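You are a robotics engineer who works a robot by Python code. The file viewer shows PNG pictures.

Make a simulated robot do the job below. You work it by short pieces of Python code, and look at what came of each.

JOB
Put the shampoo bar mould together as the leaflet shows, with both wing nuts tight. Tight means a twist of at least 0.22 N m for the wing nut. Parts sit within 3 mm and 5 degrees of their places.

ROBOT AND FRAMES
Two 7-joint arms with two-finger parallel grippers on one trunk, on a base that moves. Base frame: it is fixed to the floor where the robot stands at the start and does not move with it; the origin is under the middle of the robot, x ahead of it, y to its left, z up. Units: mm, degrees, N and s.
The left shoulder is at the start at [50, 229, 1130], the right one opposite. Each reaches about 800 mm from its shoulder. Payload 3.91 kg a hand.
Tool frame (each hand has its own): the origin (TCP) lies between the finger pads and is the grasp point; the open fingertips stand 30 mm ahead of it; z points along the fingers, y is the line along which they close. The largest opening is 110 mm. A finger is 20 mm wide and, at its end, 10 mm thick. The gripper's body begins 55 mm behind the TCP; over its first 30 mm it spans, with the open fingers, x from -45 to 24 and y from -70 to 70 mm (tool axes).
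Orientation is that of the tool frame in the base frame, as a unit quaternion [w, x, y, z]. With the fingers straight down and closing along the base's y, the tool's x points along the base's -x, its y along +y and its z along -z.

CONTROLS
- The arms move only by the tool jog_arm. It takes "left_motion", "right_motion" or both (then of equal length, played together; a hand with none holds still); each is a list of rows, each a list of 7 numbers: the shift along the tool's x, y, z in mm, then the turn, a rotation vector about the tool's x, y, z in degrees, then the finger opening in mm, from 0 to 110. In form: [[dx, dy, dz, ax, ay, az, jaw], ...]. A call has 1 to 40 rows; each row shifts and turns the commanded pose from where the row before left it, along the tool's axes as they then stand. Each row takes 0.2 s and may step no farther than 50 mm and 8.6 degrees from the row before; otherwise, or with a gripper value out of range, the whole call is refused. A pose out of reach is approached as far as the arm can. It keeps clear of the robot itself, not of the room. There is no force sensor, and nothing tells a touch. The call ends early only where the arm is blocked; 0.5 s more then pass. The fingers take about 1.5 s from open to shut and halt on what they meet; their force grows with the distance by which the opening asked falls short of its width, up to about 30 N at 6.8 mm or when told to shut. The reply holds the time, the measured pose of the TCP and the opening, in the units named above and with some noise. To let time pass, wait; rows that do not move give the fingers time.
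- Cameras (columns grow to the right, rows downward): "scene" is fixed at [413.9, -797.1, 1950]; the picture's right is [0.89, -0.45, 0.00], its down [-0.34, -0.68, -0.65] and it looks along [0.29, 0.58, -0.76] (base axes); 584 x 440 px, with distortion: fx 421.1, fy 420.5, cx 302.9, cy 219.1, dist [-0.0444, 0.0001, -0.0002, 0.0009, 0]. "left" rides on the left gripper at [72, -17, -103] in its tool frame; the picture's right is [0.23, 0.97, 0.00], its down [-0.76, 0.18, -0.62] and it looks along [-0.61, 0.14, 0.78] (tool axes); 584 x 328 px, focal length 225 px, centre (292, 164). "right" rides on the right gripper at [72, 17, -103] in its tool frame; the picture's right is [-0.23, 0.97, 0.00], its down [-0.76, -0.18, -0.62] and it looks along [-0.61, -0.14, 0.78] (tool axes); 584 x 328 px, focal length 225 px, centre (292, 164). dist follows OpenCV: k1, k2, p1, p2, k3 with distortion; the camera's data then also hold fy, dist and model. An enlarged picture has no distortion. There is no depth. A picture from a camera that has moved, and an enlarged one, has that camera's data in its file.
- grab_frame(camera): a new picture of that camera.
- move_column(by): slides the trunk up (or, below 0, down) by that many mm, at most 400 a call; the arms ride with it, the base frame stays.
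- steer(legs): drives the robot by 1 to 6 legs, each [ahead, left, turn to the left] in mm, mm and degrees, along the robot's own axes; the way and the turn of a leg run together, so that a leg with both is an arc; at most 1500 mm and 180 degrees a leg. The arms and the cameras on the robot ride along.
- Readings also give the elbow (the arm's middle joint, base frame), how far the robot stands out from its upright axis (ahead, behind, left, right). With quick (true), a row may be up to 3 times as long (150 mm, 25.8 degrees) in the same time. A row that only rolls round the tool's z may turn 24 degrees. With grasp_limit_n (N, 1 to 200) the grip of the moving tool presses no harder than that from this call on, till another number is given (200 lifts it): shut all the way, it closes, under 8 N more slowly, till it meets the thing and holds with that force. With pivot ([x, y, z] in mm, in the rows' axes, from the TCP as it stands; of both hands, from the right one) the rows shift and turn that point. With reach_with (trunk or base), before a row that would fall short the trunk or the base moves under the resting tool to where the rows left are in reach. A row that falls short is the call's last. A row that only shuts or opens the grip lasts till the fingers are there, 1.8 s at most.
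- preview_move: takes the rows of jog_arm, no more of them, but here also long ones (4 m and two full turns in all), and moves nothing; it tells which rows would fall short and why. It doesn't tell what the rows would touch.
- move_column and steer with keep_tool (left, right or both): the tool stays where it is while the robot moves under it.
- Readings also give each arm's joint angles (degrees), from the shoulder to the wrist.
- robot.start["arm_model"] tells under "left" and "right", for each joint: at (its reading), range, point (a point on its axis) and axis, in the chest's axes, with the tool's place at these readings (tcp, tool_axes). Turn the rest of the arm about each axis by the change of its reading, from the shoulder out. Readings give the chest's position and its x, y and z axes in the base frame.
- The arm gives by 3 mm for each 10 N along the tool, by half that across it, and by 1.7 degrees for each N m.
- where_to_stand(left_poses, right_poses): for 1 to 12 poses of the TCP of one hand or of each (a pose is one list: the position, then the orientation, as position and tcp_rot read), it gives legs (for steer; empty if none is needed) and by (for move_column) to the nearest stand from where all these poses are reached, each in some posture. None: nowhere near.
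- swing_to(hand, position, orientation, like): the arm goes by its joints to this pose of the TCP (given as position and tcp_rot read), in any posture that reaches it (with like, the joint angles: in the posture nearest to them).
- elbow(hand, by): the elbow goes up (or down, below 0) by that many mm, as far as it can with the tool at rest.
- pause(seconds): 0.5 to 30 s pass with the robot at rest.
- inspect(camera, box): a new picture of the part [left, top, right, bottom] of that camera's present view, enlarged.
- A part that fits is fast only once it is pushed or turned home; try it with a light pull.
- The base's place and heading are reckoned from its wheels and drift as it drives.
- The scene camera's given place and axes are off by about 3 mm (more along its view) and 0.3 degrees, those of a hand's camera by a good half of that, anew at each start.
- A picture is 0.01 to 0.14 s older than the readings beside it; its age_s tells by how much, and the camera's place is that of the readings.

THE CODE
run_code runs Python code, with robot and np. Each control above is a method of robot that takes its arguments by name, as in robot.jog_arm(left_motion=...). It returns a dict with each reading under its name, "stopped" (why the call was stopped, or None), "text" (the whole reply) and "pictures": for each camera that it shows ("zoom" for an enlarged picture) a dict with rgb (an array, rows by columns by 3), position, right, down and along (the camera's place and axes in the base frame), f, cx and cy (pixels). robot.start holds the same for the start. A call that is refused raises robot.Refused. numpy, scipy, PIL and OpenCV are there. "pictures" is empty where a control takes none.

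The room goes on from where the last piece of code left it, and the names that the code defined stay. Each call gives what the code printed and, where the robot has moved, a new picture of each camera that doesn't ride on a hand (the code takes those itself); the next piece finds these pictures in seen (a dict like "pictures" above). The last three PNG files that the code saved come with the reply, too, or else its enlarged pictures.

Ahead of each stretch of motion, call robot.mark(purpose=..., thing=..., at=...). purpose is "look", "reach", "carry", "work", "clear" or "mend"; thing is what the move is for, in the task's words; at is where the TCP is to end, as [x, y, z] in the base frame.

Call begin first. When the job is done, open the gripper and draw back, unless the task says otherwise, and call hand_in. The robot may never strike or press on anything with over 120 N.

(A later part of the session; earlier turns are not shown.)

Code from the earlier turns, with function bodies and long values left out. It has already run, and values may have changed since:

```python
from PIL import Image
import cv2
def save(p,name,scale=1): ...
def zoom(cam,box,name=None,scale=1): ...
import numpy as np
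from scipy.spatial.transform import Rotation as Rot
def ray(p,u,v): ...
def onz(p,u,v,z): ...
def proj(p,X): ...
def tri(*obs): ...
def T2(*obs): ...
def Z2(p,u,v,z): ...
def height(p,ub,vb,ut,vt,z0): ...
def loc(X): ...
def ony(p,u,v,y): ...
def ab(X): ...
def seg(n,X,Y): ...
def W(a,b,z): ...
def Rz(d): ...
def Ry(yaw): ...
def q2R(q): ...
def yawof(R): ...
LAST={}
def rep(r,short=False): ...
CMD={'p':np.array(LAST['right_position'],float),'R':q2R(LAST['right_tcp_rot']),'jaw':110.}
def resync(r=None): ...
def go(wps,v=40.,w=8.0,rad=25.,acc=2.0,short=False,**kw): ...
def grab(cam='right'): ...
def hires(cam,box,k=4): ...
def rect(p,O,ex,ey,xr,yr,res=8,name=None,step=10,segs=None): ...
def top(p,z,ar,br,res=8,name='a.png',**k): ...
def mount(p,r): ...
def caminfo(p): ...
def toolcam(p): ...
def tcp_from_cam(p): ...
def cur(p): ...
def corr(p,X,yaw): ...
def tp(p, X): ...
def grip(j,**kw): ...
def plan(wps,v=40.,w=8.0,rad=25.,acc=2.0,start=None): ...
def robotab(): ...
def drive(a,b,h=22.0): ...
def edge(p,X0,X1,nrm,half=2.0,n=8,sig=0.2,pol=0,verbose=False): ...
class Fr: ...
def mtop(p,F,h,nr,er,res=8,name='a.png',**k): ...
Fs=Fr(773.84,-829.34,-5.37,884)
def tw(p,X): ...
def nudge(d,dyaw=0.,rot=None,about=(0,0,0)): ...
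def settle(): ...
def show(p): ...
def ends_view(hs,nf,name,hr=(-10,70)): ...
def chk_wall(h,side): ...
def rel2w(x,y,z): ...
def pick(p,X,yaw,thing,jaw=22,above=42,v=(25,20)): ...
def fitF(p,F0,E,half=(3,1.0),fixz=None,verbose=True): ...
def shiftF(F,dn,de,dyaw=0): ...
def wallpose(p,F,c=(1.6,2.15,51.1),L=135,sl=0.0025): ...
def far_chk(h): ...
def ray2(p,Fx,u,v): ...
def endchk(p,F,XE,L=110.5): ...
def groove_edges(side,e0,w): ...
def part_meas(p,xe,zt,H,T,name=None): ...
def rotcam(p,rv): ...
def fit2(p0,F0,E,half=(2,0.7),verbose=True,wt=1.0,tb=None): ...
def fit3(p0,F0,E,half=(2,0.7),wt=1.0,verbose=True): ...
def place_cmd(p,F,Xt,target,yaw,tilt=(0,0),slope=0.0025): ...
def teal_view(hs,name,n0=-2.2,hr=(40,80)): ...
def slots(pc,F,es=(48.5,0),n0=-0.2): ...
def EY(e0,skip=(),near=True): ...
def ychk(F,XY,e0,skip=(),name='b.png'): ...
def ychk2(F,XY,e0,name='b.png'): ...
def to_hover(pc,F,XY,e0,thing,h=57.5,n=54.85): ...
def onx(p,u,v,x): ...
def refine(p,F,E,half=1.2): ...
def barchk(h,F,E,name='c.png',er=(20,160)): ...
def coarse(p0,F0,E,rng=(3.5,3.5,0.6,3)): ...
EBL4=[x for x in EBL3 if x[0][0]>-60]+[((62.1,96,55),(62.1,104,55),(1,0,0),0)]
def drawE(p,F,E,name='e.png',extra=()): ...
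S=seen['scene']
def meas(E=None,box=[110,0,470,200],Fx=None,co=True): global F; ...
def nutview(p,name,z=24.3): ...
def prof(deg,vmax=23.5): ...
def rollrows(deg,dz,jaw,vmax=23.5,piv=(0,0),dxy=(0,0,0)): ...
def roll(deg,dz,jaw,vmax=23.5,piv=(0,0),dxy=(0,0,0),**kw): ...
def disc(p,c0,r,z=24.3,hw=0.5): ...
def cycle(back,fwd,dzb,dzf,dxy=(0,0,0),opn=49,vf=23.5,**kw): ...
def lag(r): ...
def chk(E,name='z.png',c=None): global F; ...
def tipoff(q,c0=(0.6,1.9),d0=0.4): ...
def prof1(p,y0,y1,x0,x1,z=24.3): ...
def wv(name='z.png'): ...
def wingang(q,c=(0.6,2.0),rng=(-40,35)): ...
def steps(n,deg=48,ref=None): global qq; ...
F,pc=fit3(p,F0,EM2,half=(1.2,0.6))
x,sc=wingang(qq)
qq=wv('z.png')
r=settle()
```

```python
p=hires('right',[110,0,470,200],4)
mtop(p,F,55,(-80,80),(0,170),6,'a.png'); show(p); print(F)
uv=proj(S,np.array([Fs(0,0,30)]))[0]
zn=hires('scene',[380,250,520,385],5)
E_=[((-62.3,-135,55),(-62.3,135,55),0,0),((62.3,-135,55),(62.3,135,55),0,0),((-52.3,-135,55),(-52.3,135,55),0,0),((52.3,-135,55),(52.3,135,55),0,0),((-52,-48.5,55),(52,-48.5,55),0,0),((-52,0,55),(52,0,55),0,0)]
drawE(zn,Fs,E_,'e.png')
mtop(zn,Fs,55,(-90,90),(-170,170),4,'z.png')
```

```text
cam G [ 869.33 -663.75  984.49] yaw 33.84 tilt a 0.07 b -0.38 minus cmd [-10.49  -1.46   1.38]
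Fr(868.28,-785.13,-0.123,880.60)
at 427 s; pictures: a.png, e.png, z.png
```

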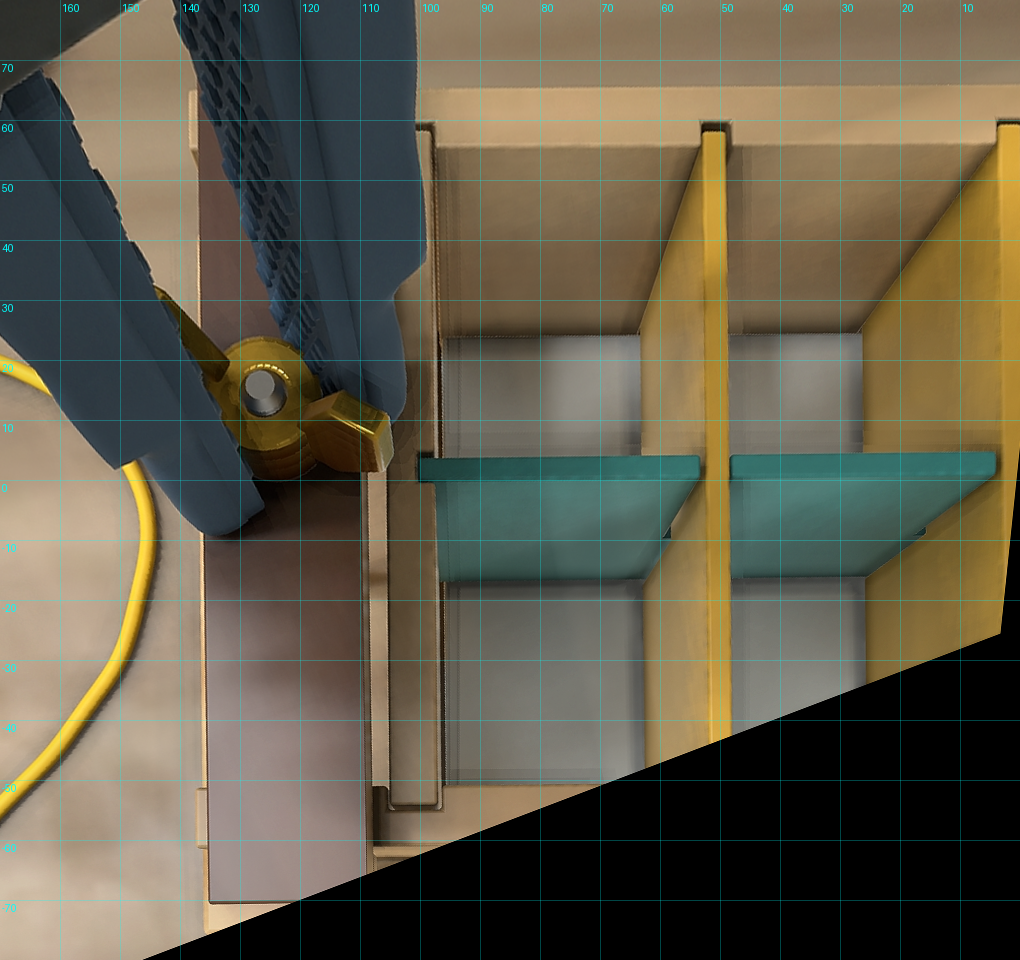

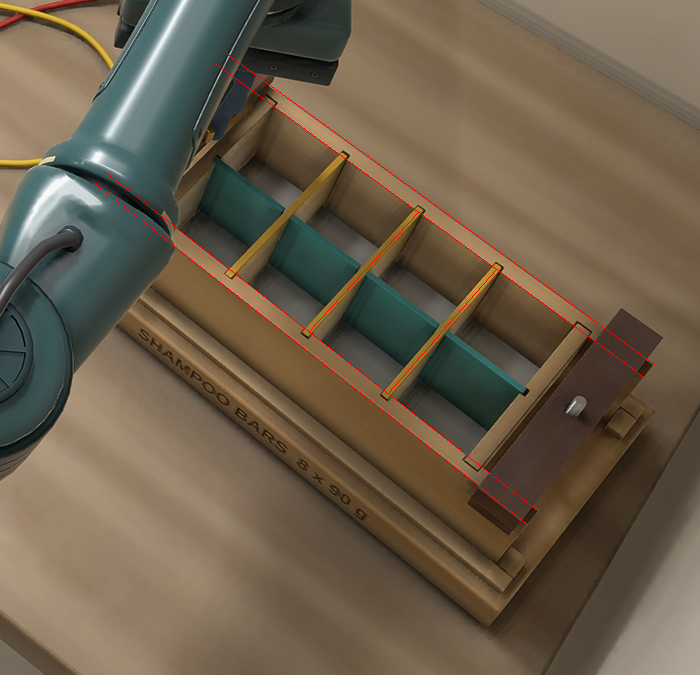

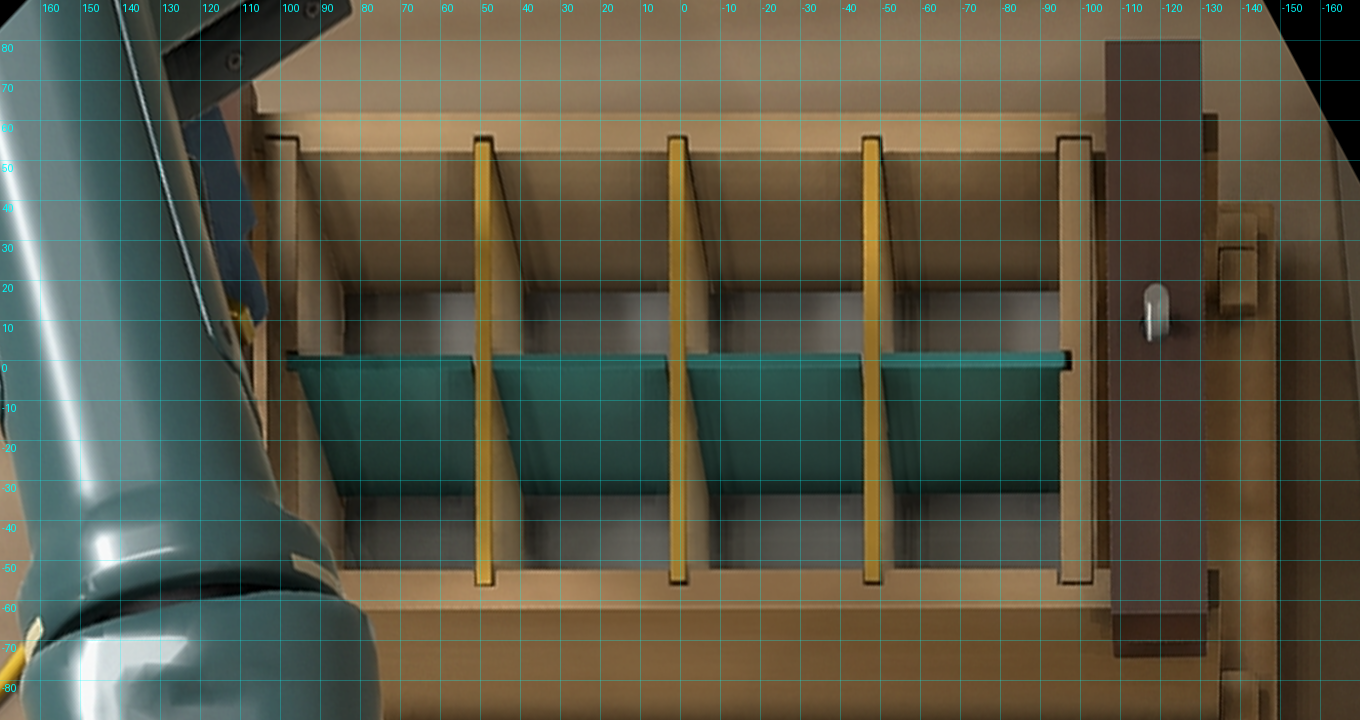

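```python
print(LAST["right joints allow a turn about the tool's z of"])
r=roll(8,0.0,0,vmax=3)
r=settle(); lag(r); print(r['right_opening'])
qq=wv('z.png'); print(wingang(qq,rng=(-45,0)))
```

```text
[10.0, -330.0]
t 428.5 stop None | R ab [ 872.34 -665.98  983.4 ] yaw 25.90 tilt(a,b) 0.02 -0.46 jaw 14.6
   j [87.1, 52.7, -75.8, 62.4, -97.6, 99.7, 168.3] lag yaw -0.60 err [-7.48 -3.68  0.29]
   j [87.1, 52.6, -75.8, 62.4, -97.6, 99.7, 168.4] lag yaw -0.70 err [-7.45 -3.59  0.29]
14.6
(array([-27.43,   0.03,  -0.03,  -0.08]), np.float64(8.697578430175781))
at 429 s; pictures: scene, z.png
```

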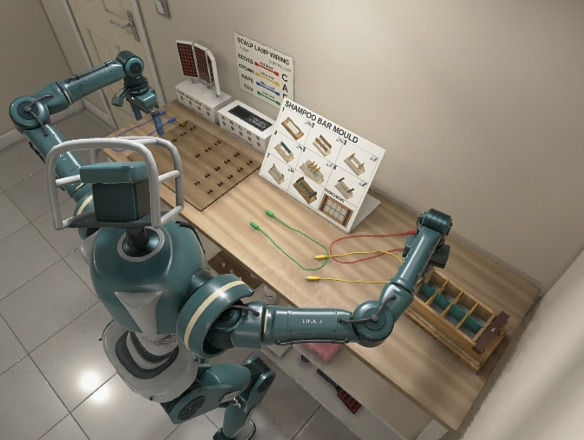

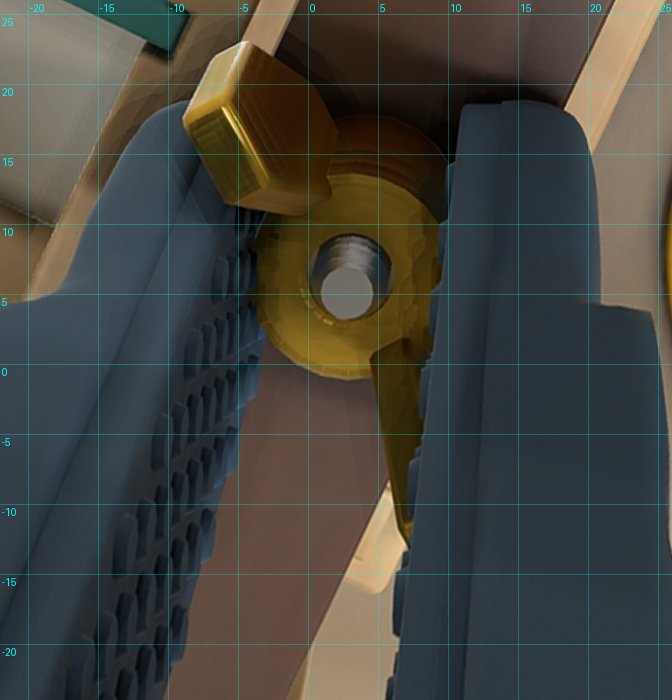

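```python
def snap(): return hires('right',[150,0,430,100],4)
def dyaw_pic(p0,p1,z=46.):
    """turn of the hand (clockwise from above, degrees) between two pictures"""
    ims=[]
    for p in (p0,p1):
        im=rect(toolcam(p),np.array([0,0,z]),np.array([0,1.,0]),np.array([1.,0,0]),(-70,80),(15,75),6)
        ims.append(cv2.cvtColor(im,cv2.COLOR_RGB2GRAY).astype(np.float32))
    m=((cv2.erode((ims[0]>0).astype(np.uint8),np.ones((25,25)))>0)&(cv2.erode((ims[1]>0).astype(np.uint8),np.ones((25,25)))>0))
    m[int((75-28)*6):,int((70-42)*6):int((70+46)*6)]=False
    hp=[cv2.GaussianBlur(i,(0,0),1.5)-cv2.GaussianBlur(i,(0,0),6) for i in ims]
    M=np.eye(2,3,dtype=np.float32)
    cc,M=cv2.findTransformECC(hp[0]*m,hp[1],M,cv2.MOTION_EUCLIDEAN,(3,200,1e-7),m.astype(np.uint8),1)
    return -np.degrees(np.arctan2(M[1,0],M[0,0])),cc
pa=snap(); pa2=snap(); print('null',dyaw_pic(pa,pa2))
r=grip(49); r=settle(); lag(r)
pb=snap(); print('release',dyaw_pic(pa,pb))
Image.fromarray(np.vstack([pa['rgb'],pb['rgb']])).save('e.png')
```

```text
null (np.float32(0.00320693), 0.9967549657419471)
t 429.7 stop None | R ab [ 872.34 -665.98  983.4 ] yaw 25.28 tilt(a,b) 0.01 -0.46 jaw 48.5
   j [87.1, 52.6, -75.8, 62.4, -97.6, 99.7, 168.9] lag yaw -1.22 err [-7.45 -3.59  0.29]
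release (np.float32(0.46132562), 0.9726640433711612)
at 430 s; pictures: scene, e.png
```

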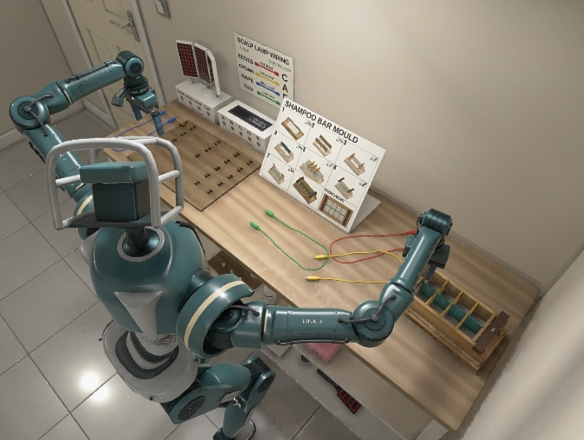

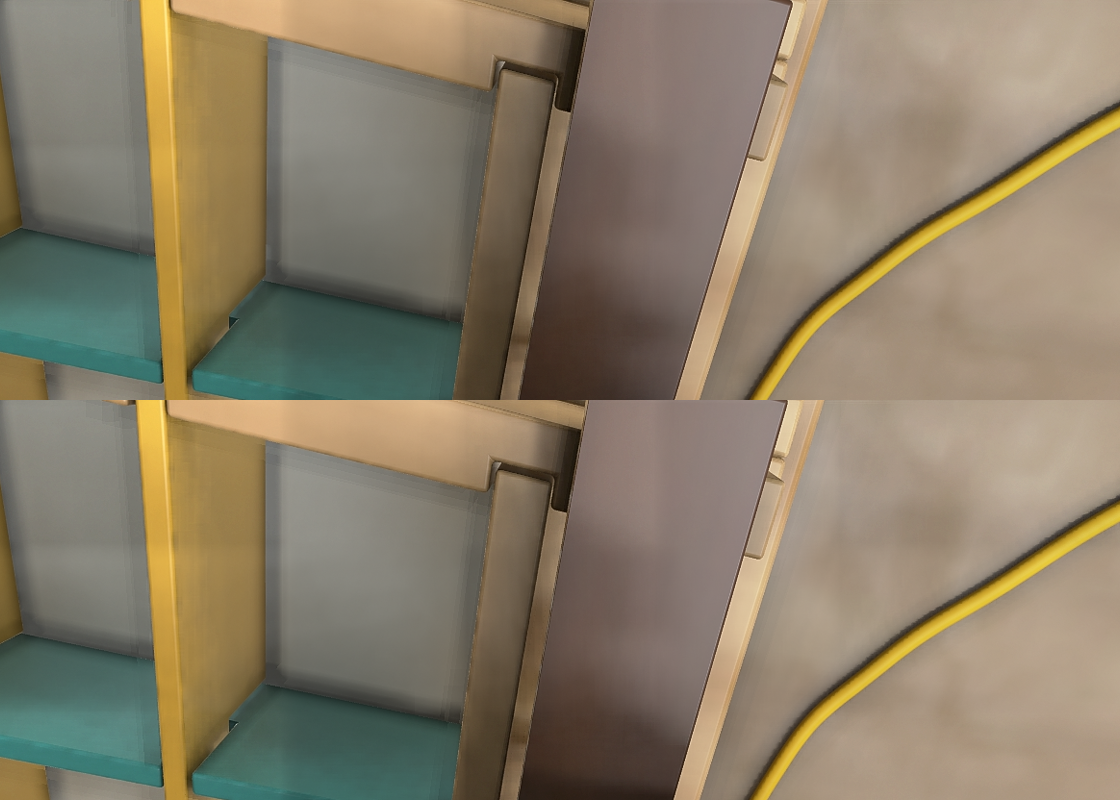

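```python
r=roll(-183,0.0,49)
r=settle(); lag(r)
r=grip(0)
r=roll(14,0.0,0,vmax=4)
r=settle(); lag(r); print(r['right_opening'])
qq=wv('z.png'); print(wingang(qq,rng=(-45,0)))
```

```text
t 432.6 stop None | R ab [ 872.64 -665.78  983.5 ] yaw -151.59 tilt(a,b) 0.25 -0.33 jaw 48.5
   j [88.9, 53.1, -79.4, 62.6, -95.5, 98.2, -13.9] lag yaw -1.09 err [-7.19 -3.48  0.39]
   j [88.9, 53.1, -79.3, 62.6, -95.5, 98.2, -14.0] lag yaw -1.09 err [-7.19 -3.48  0.49]
t 435.0 stop None | R ab [ 872.64 -665.78  983.6 ] yaw -151.59 tilt(a,b) 0.25 -0.33 jaw 14.1
t 436.5 stop None | R ab [ 872.47 -665.92  983.6 ] yaw -165.06 tilt(a,b) 0.09 -0.35 jaw 14.7
   j [88.7, 53.0, -78.9, 62.6, -95.8, 98.4, -0.5] lag yaw -0.56 err [-7.35 -3.63  0.49]
   j [88.7, 53.0, -78.9, 62.6, -95.8, 98.4, -0.3] lag yaw -0.67 err [-7.35 -3.63  0.49]
14.7
(array([-28.33,   0.03,   0.63,  -1.5 ]), np.float64(8.164213180541992))
at 437 s; pictures: scene, z.png
```

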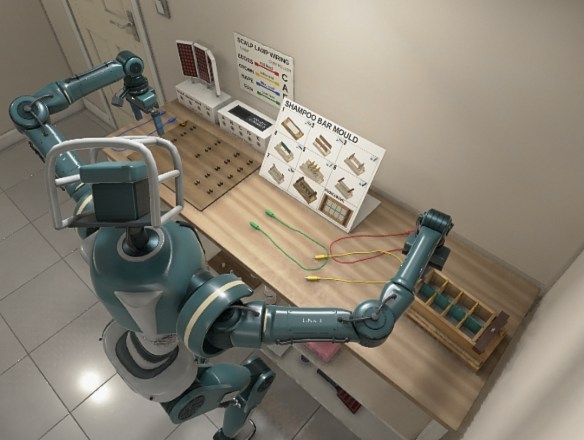

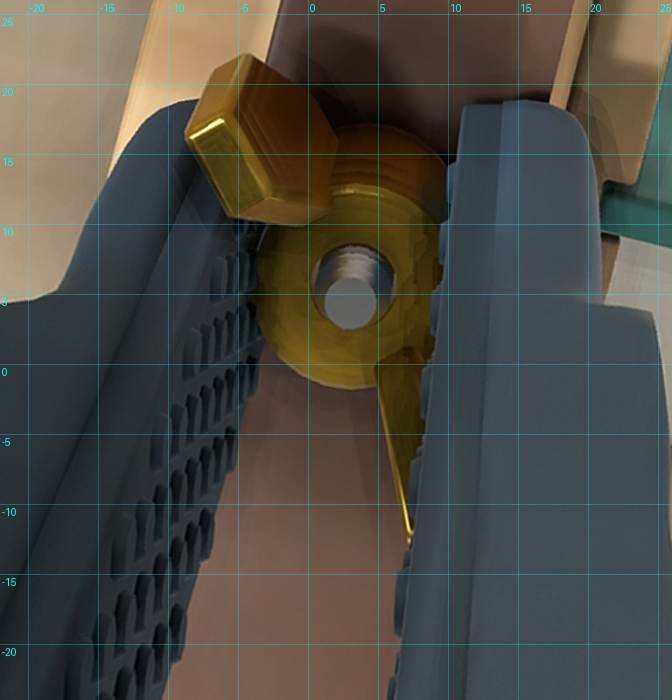

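```python
r=roll(12,0.0,0,vmax=4)
r=settle(); lag(r); print(r['right_opening'])
qq=wv('z.png'); print(wingang(qq,rng=(-45,0)))
pa=snap()
```

```text
t 438.2 stop None | R ab [ 872.43 -666.02  983.6 ] yaw -176.82 tilt(a,b) 0.17 -0.38 jaw 15.1
   j [88.5, 52.9, -78.5, 62.5, -96.1, 98.7, 11.2] lag yaw -0.32 err [-7.39 -3.72  0.49]
   j [88.5, 52.9, -78.5, 62.5, -96.1, 98.7, 11.3] lag yaw -0.32 err [-7.39 -3.72  0.49]
15.1
(array([-29.44,  -1.47,   0.26,   1.5 ]), np.float64(7.67829704284668))
at 439 s; pictures: scene, z.png
```

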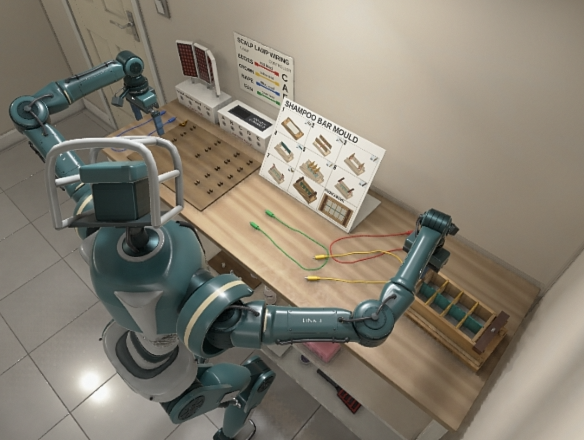

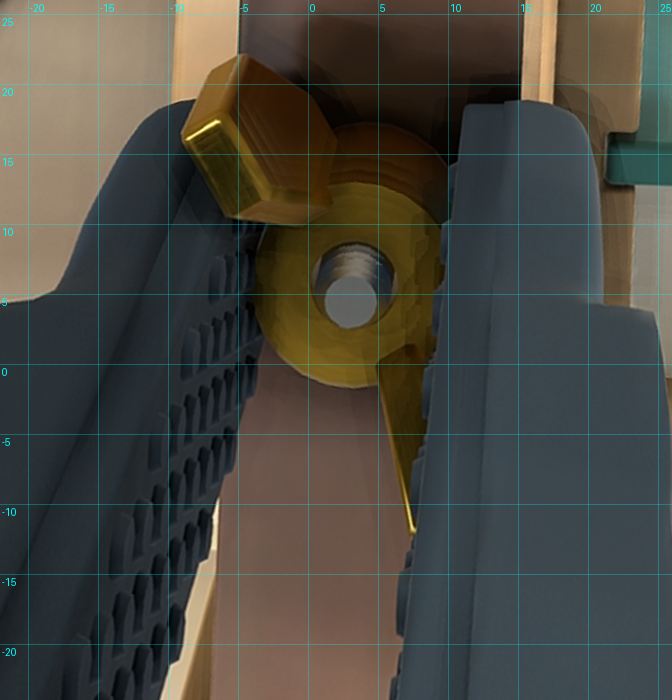

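```python
robot.mark(purpose='clear',thing='first wing nut',at=(CMD['p']+[0,0,42]).tolist())
r=grip(38); r=settle(); lag(r)
pb=snap(); print('release',dyaw_pic(pa,pb))
r=go([(CMD['p']+[0,0,42],None,38)],v=16,short=True)
p=hires('right',[110,0,470,200],4); Image.fromarray(p['rgb']).save('e.png')
F0=coarse(p,shiftF(F,2,1),EBL4,rng=(4,4,0.8,3)); F,pc=fit3(p,F0,EBL4)
mtop(pc,F,66.5,(-80,80),(60,160),6,'a.png')
```

```text
t 439.2 stop None | R ab [ 872.4  -666.11  983.6 ] yaw -177.40 tilt(a,b) 0.04 -0.47 jaw 38.1
   j [88.5, 52.9, -78.5, 62.4, -96.1, 98.7, 11.8] lag yaw -1.01 err [-7.39 -3.72  0.49]
release (np.float32(0.53778523), 0.9755216227117419)
t 441.1 stop None | R ab [ 871.23 -663.91 1025.2 ] yaw -177.40 tilt(a,b) 0.04 -0.47 jaw 38.1
   cmd [ 879.82 -662.3  1025.11] err [-8.59 -1.62  0.09]
Fr(871.58,-786.15,0.477,884.10) tilt [-0.14 -0.26] res rms 0.15 worst [(0, 0.44), (4, -0.24), (9, -0.4)]
at 441 s; pictures: scene, e.png, a.png
```

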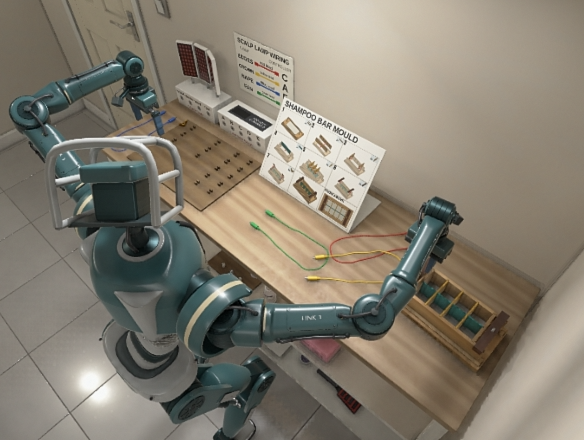

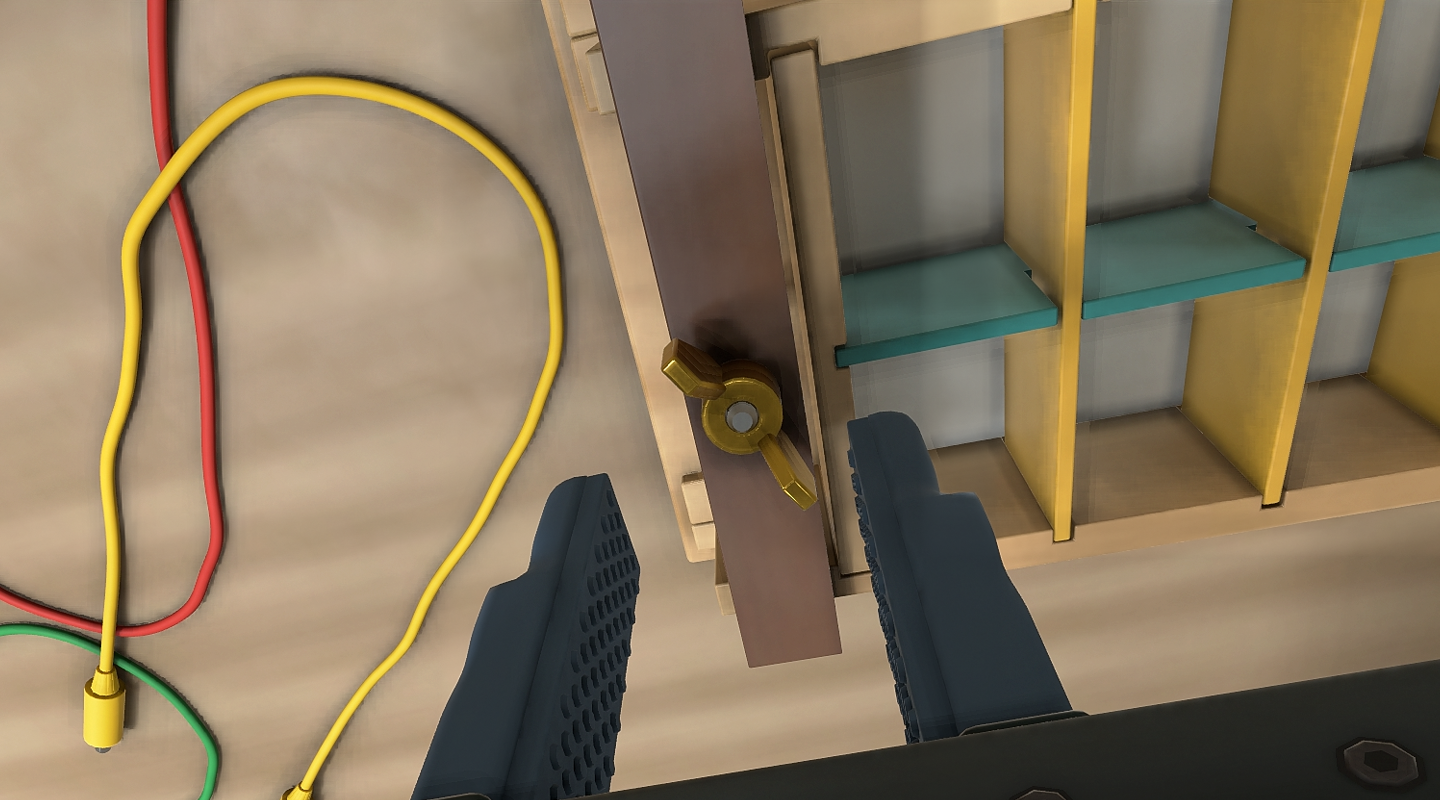

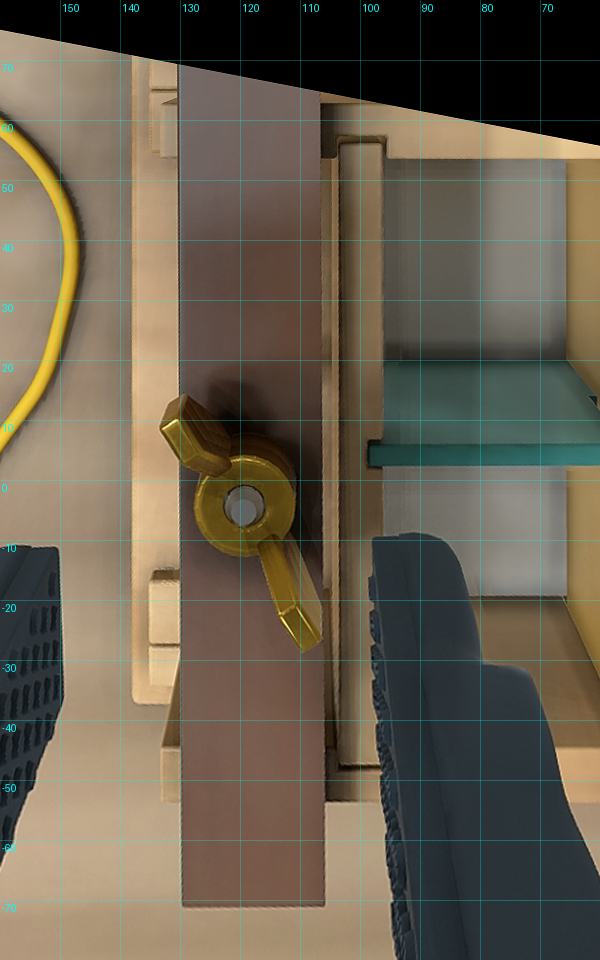

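```python
S=seen['scene']
sc=hires('scene',[0,0,300,240],3)
Image.fromarray(sc['rgb']).save('e.png')
for nm,(u,v,z) in dict(leafL=(259,175,862),leafR=(349,236,862),benchL=(95,148,862)).items(): print(nm,ab(onz(S,u,v,z)))
top(sc,0,(-400,1200),(0,1800),0.5,'a.png')
top(sc,862,(560,1100),(200,800),1.6,'z.png')
```

```text
leafL [839.63 -17.67 862.  ]
leafR [ 828.72 -445.88  862.  ]
benchL [516.84 595.85 862.  ]
at 441 s; pictures: e.png, a.png, z.png
```

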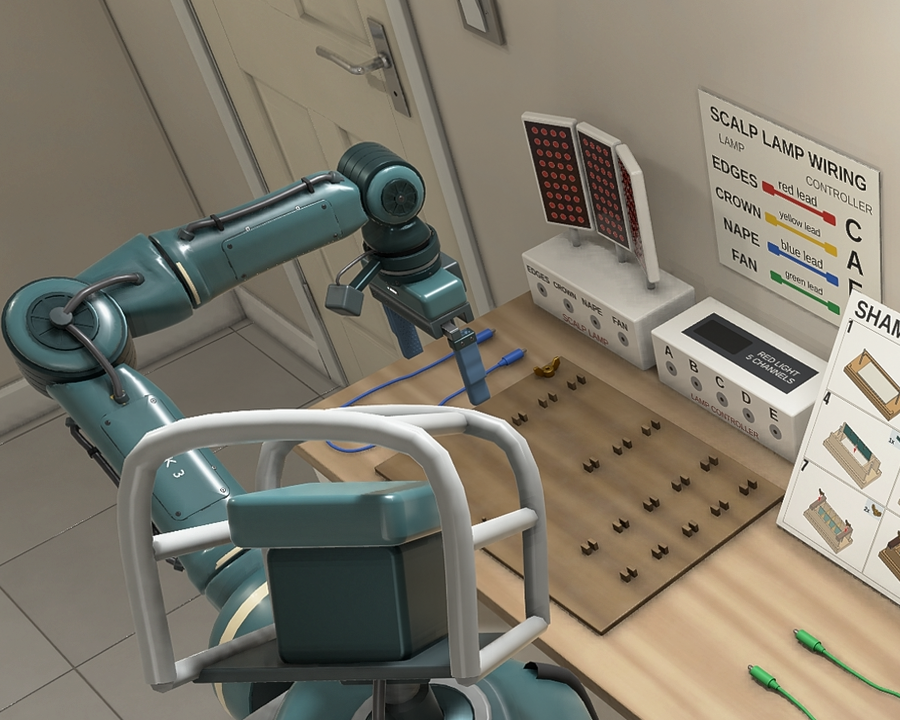

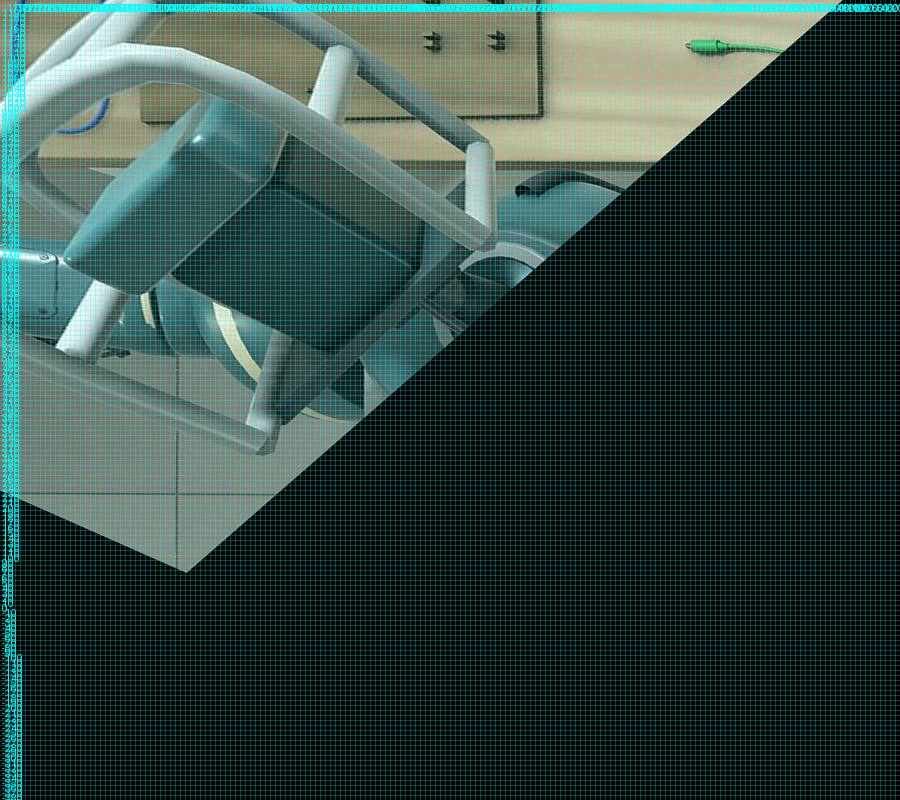

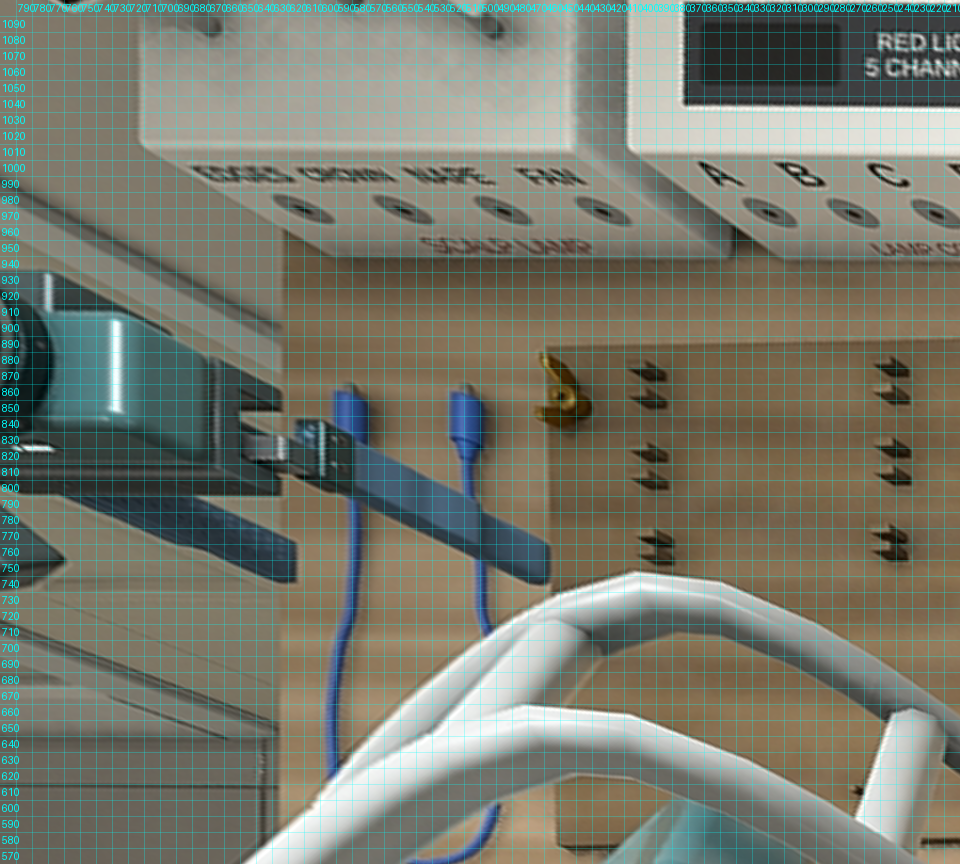

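```python
print('corner',ab(onz(sc,243,322,0)),'skirting',ab(onz(sc,10,432,0)))
wts=robot.where_to_stand(right_poses=[list(W(812,475,903))+list(np.roll(Rot.from_matrix(Ry(0)).as_quat(),1))]); print(wts['text'])
ra=robotab()[0]
# preview in the present stand: same offsets as from the stand (205,520)
P1=W(ra[0]+440,ra[1]-150,1010); P2=W(ra[0]+607,ra[1]-45,975); P3=W(ra[0]+607,ra[1]-45,902)
rows,end=plan([(P1,-80,30),(P2,0,30),(P3,0,30)],v=45,rad=40)
print(len(rows),robot.preview_move(right_motion=rows)['text'])
```

```text
corner [1060.54 2275.33    0.  ] skirting [ 457.54 2285.98    0.  ]
legs: [[-75.0, 600.0, 0.0], [0.0, 0.0, 60.0]]
by: 0.0
26 every row is in reach
at 441 s; pictures: scene
```

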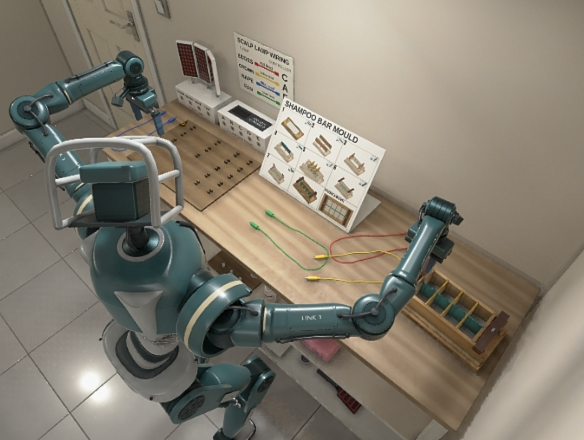

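```python
robot.mark(purpose='reach',thing='second wing nut',at=W(812,475,903).tolist())
r=go([(P1,-85,28)],v=40,rad=40,grasp_limit_n=200)
assert r['stopped'] is None
r=drive(205,520,27.4)
assert r['stopped'] is None
print(robotab())
z=zoom('scene',[120,40,280,160],'z.png')
```

```text
t 444.3 stop None | R ab [ 719.64 -429.67 1008.3 ] yaw -85.91 tilt(a,b) 0.11 -0.35 jaw 27.9
   joints [ 88.6  47.3 -75.9 111.1 -86.4 102.8 -24.5] elbow [ 597.82 -699.16 1132.4 ] robot [ 284.07 -280.33] 5.4 chest z 1132.1 out [477.0, 295.0, 542.0, 509.0]
   cmd [ 724.07 -430.33 1010.  ] err [-4.43  0.66 -1.7 ]
t 451.8 stop None | R ab [ 638.35  373.9  1007.5 ] yaw -85.85 tilt(a,b) 0.18 -0.44 jaw 27.9
   joints [ 88.6  47.2 -75.9 111.  -86.3 102.9 -24.5] elbow [ 516.36  105.88 1129.1 ] robot [202.72 519.38] 5.9 chest z 1132.9 out [477.0, 295.0, 542.0, 509.0]
   cmd [ 642.01  373.26 1010.  ] err [-3.67  0.64 -2.5 ] yaw -84.76
(array([202.72, 519.38]), 27.9)
at 452 s; pictures: scene, z.png
```

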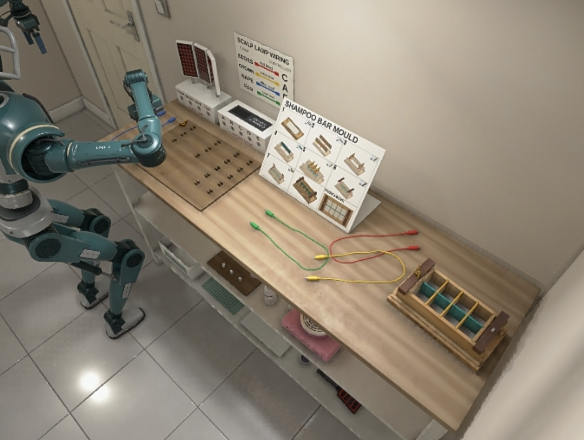

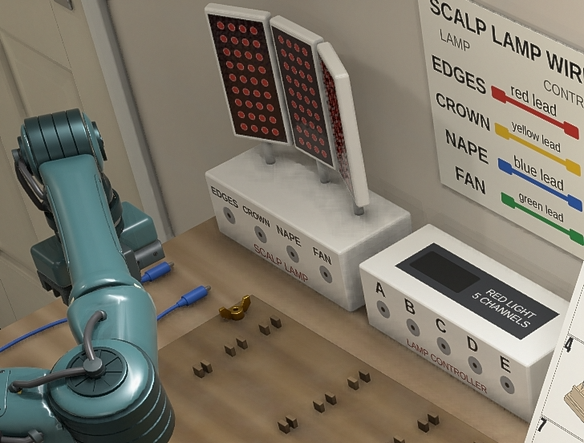

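```python
r=go([(W(770,455,995),-15,28),(W(815,476,945),0,28)],v=35,rad=40)
settle()
v1=hires('right',[200,20,380,180],5); Image.fromarray(v1['rgb']).save('e.png'); show(v1)
top(v1,877,(780,850),(440,510),12,'a.png')
```

```text
t 454.8 stop None | R ab [813.95 473.79 941.8 ] yaw -0.80 tilt(a,b) -0.09 -0.45 jaw 27.9
   joints [  86.9   12.2  -82.6   50.5  -96.9   93.7 -135.6] elbow [ 582.92  282.62 1115.5 ] robot [202.67 519.51] 5.9 chest z 1132.9 out [653.0, 295.0, 542.0, 342.0]
   cmd [815. 476. 945.] err [-1.05 -2.21 -3.2 ]
cam G [812.92 475.34 944.51] yaw -0.84 tilt a 0.12 b -0.56 minus cmd [-2.08 -0.66 -0.49]
at 455 s; pictures: scene, e.png, a.png
```

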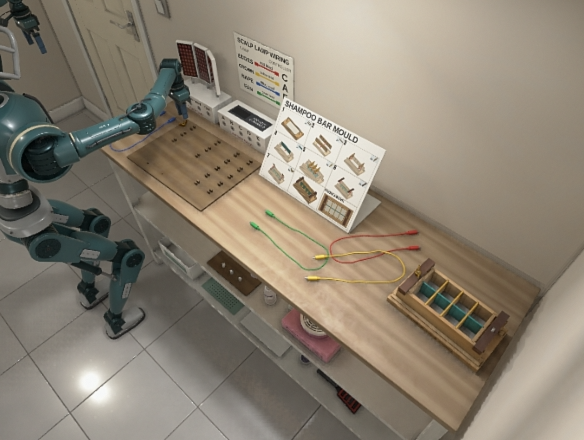

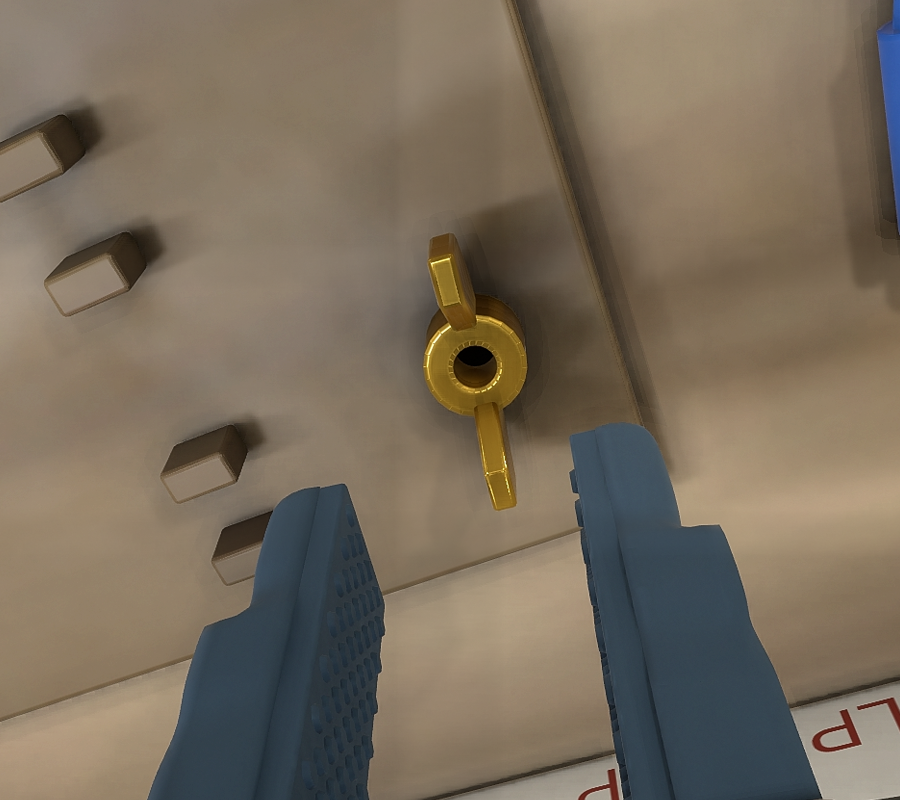

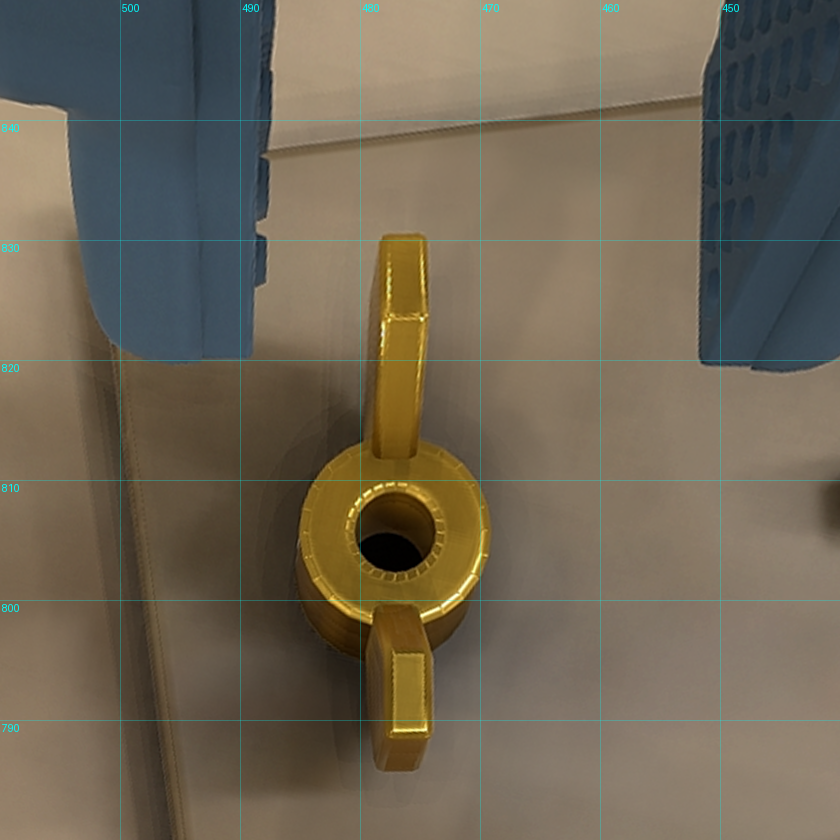

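```python
Pg,Rg=corr(v1,W(805.05,477.25,878.7+24.3),1.0)
robot.mark(purpose='reach',thing='second wing nut',at=Pg.tolist())
r=go([(Pg+[0,0,24],Rg,23),(Pg,None,23)],v=[12,9],rad=6,short=True)
settle()
v2=hires('right',[240,70,340,190],6); nutview(v2,'z.png'); show(v2)
print(disc(v2,(0.7,2.0),4.0,hw=1.0),wingang(v2))
```

```text
t 456.9 stop None | R ab [806.9 476.1 901.3] yaw 0.96 tilt(a,b) 0.03 -0.47 jaw 23.0
   cmd [807.13 477.91 903.49] err [-0.23 -1.81 -2.19]
cam G [805.62 478.68 901.53] yaw 0.88 tilt a 0.09 b -0.48 minus cmd [-1.51  0.77 -1.96]
[0.97 2.23 3.31] (array([-0.9 , -0.26,  0.1 ,  1.08]), np.float64(9.914580345153809))
at 457 s; pictures: scene, z.png
```

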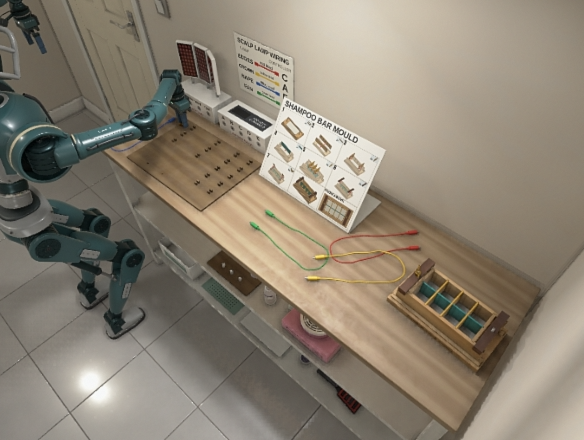

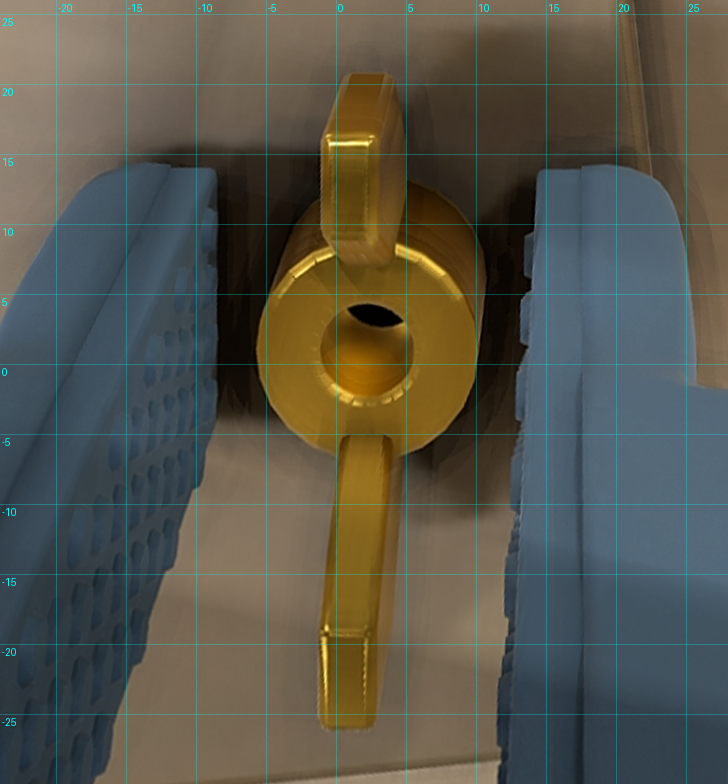

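```python
r=grip(0); assert 14<r['right_opening']<16
robot.mark(purpose='carry',thing='second wing nut',at=W(885,-900,990).tolist())
ra=robotab()[0]
r=go([(CMD['p']+[0,0,50],None,0),(W(ra[0]+470,ra[1]-200,1025),-10,0)],v=[20,40],rad=35)
assert 14<r['right_opening']<16
v3=hires('right',[240,70,340,190],6); nutview(v3,'z.png'); print(disc(v3,(0.9,2.0),4.0,hw=0.4),wingang(v3))
r=drive(299,-437,27.9)
assert r['stopped'] is None
```

```text
t 458.0 stop None | R ab [806.76 476.26 901.4 ] yaw 0.96 tilt(a,b) 0.03 -0.47 jaw 14.9
t 460.4 stop None | R ab [ 667.7   319.22 1023.  ] yaw -10.75 tilt(a,b) 0.28 -0.68 jaw 14.9
   joints [  90.2   52.8  -75.3  105.   -86.4  104.8 -111. ] elbow [ 499.24   83.78 1135.7 ] robot [202.71 519.6 ] 5.9 chest z 1132.9 out [492.0, 295.0, 542.0, 532.0]
   cmd [ 672.67  319.51 1025.  ] err [-4.97 -0.29 -2.  ]
[1.06 2.1  3.91] (array([ 1.24, -0.52, -0.2 ,  1.48]), np.float64(11.773810386657715))
t 468.9 stop None | R ab [ 775.35 -635.63 1023.1 ] yaw -10.06 tilt(a,b) 0.20 -0.54 jaw 14.9
   joints [  90.2   52.7  -75.4  104.9  -86.4  104.8 -111. ] elbow [ 609.17 -871.02 1135.9 ] robot [ 304.27 -441.75] 6.2 chest z 1131.7 out [493.0, 295.0, 542.0, 532.0]
   cmd [ 779.03 -635.55 1025.  ] err [-3.69 -0.09 -1.9 ] yaw -9.33
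at 469 s; pictures: scene, z.png
```

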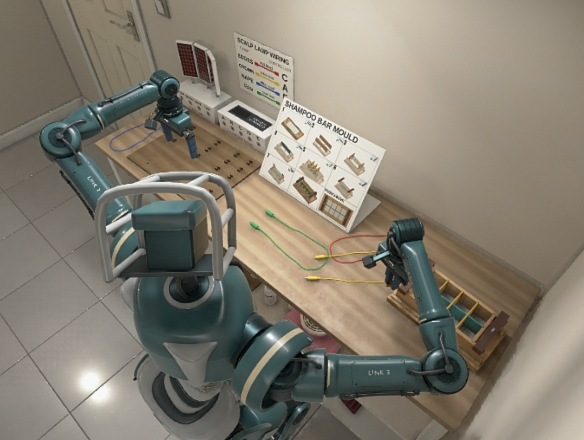

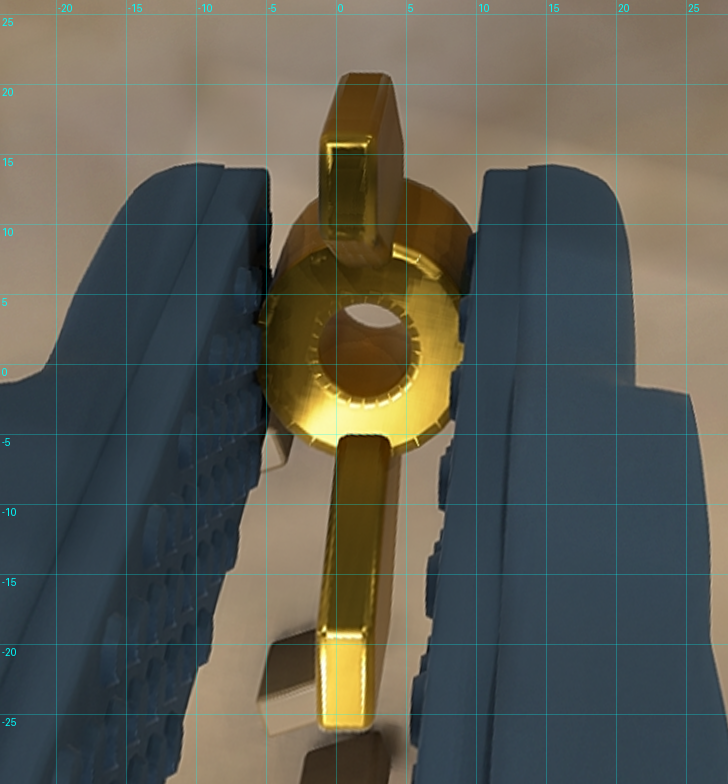

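```python
XN=(0.6,2.0,35.0)
v4=hires('right',[0,0,400,200],3); Image.fromarray(v4['rgb']).save('e.png'); show(v4)
F0=Fr(884,-783,1.0,882.3)
mtop(v4,F0,55,(-110,90),(-100,170),4,'a.png')
```

```text
cam G [ 775.27 -632.7  1024.43] yaw -9.95 tilt a 0.16 b -0.71 minus cmd [-3.77  2.85 -0.57]
at 469 s; pictures: e.png, a.png
```

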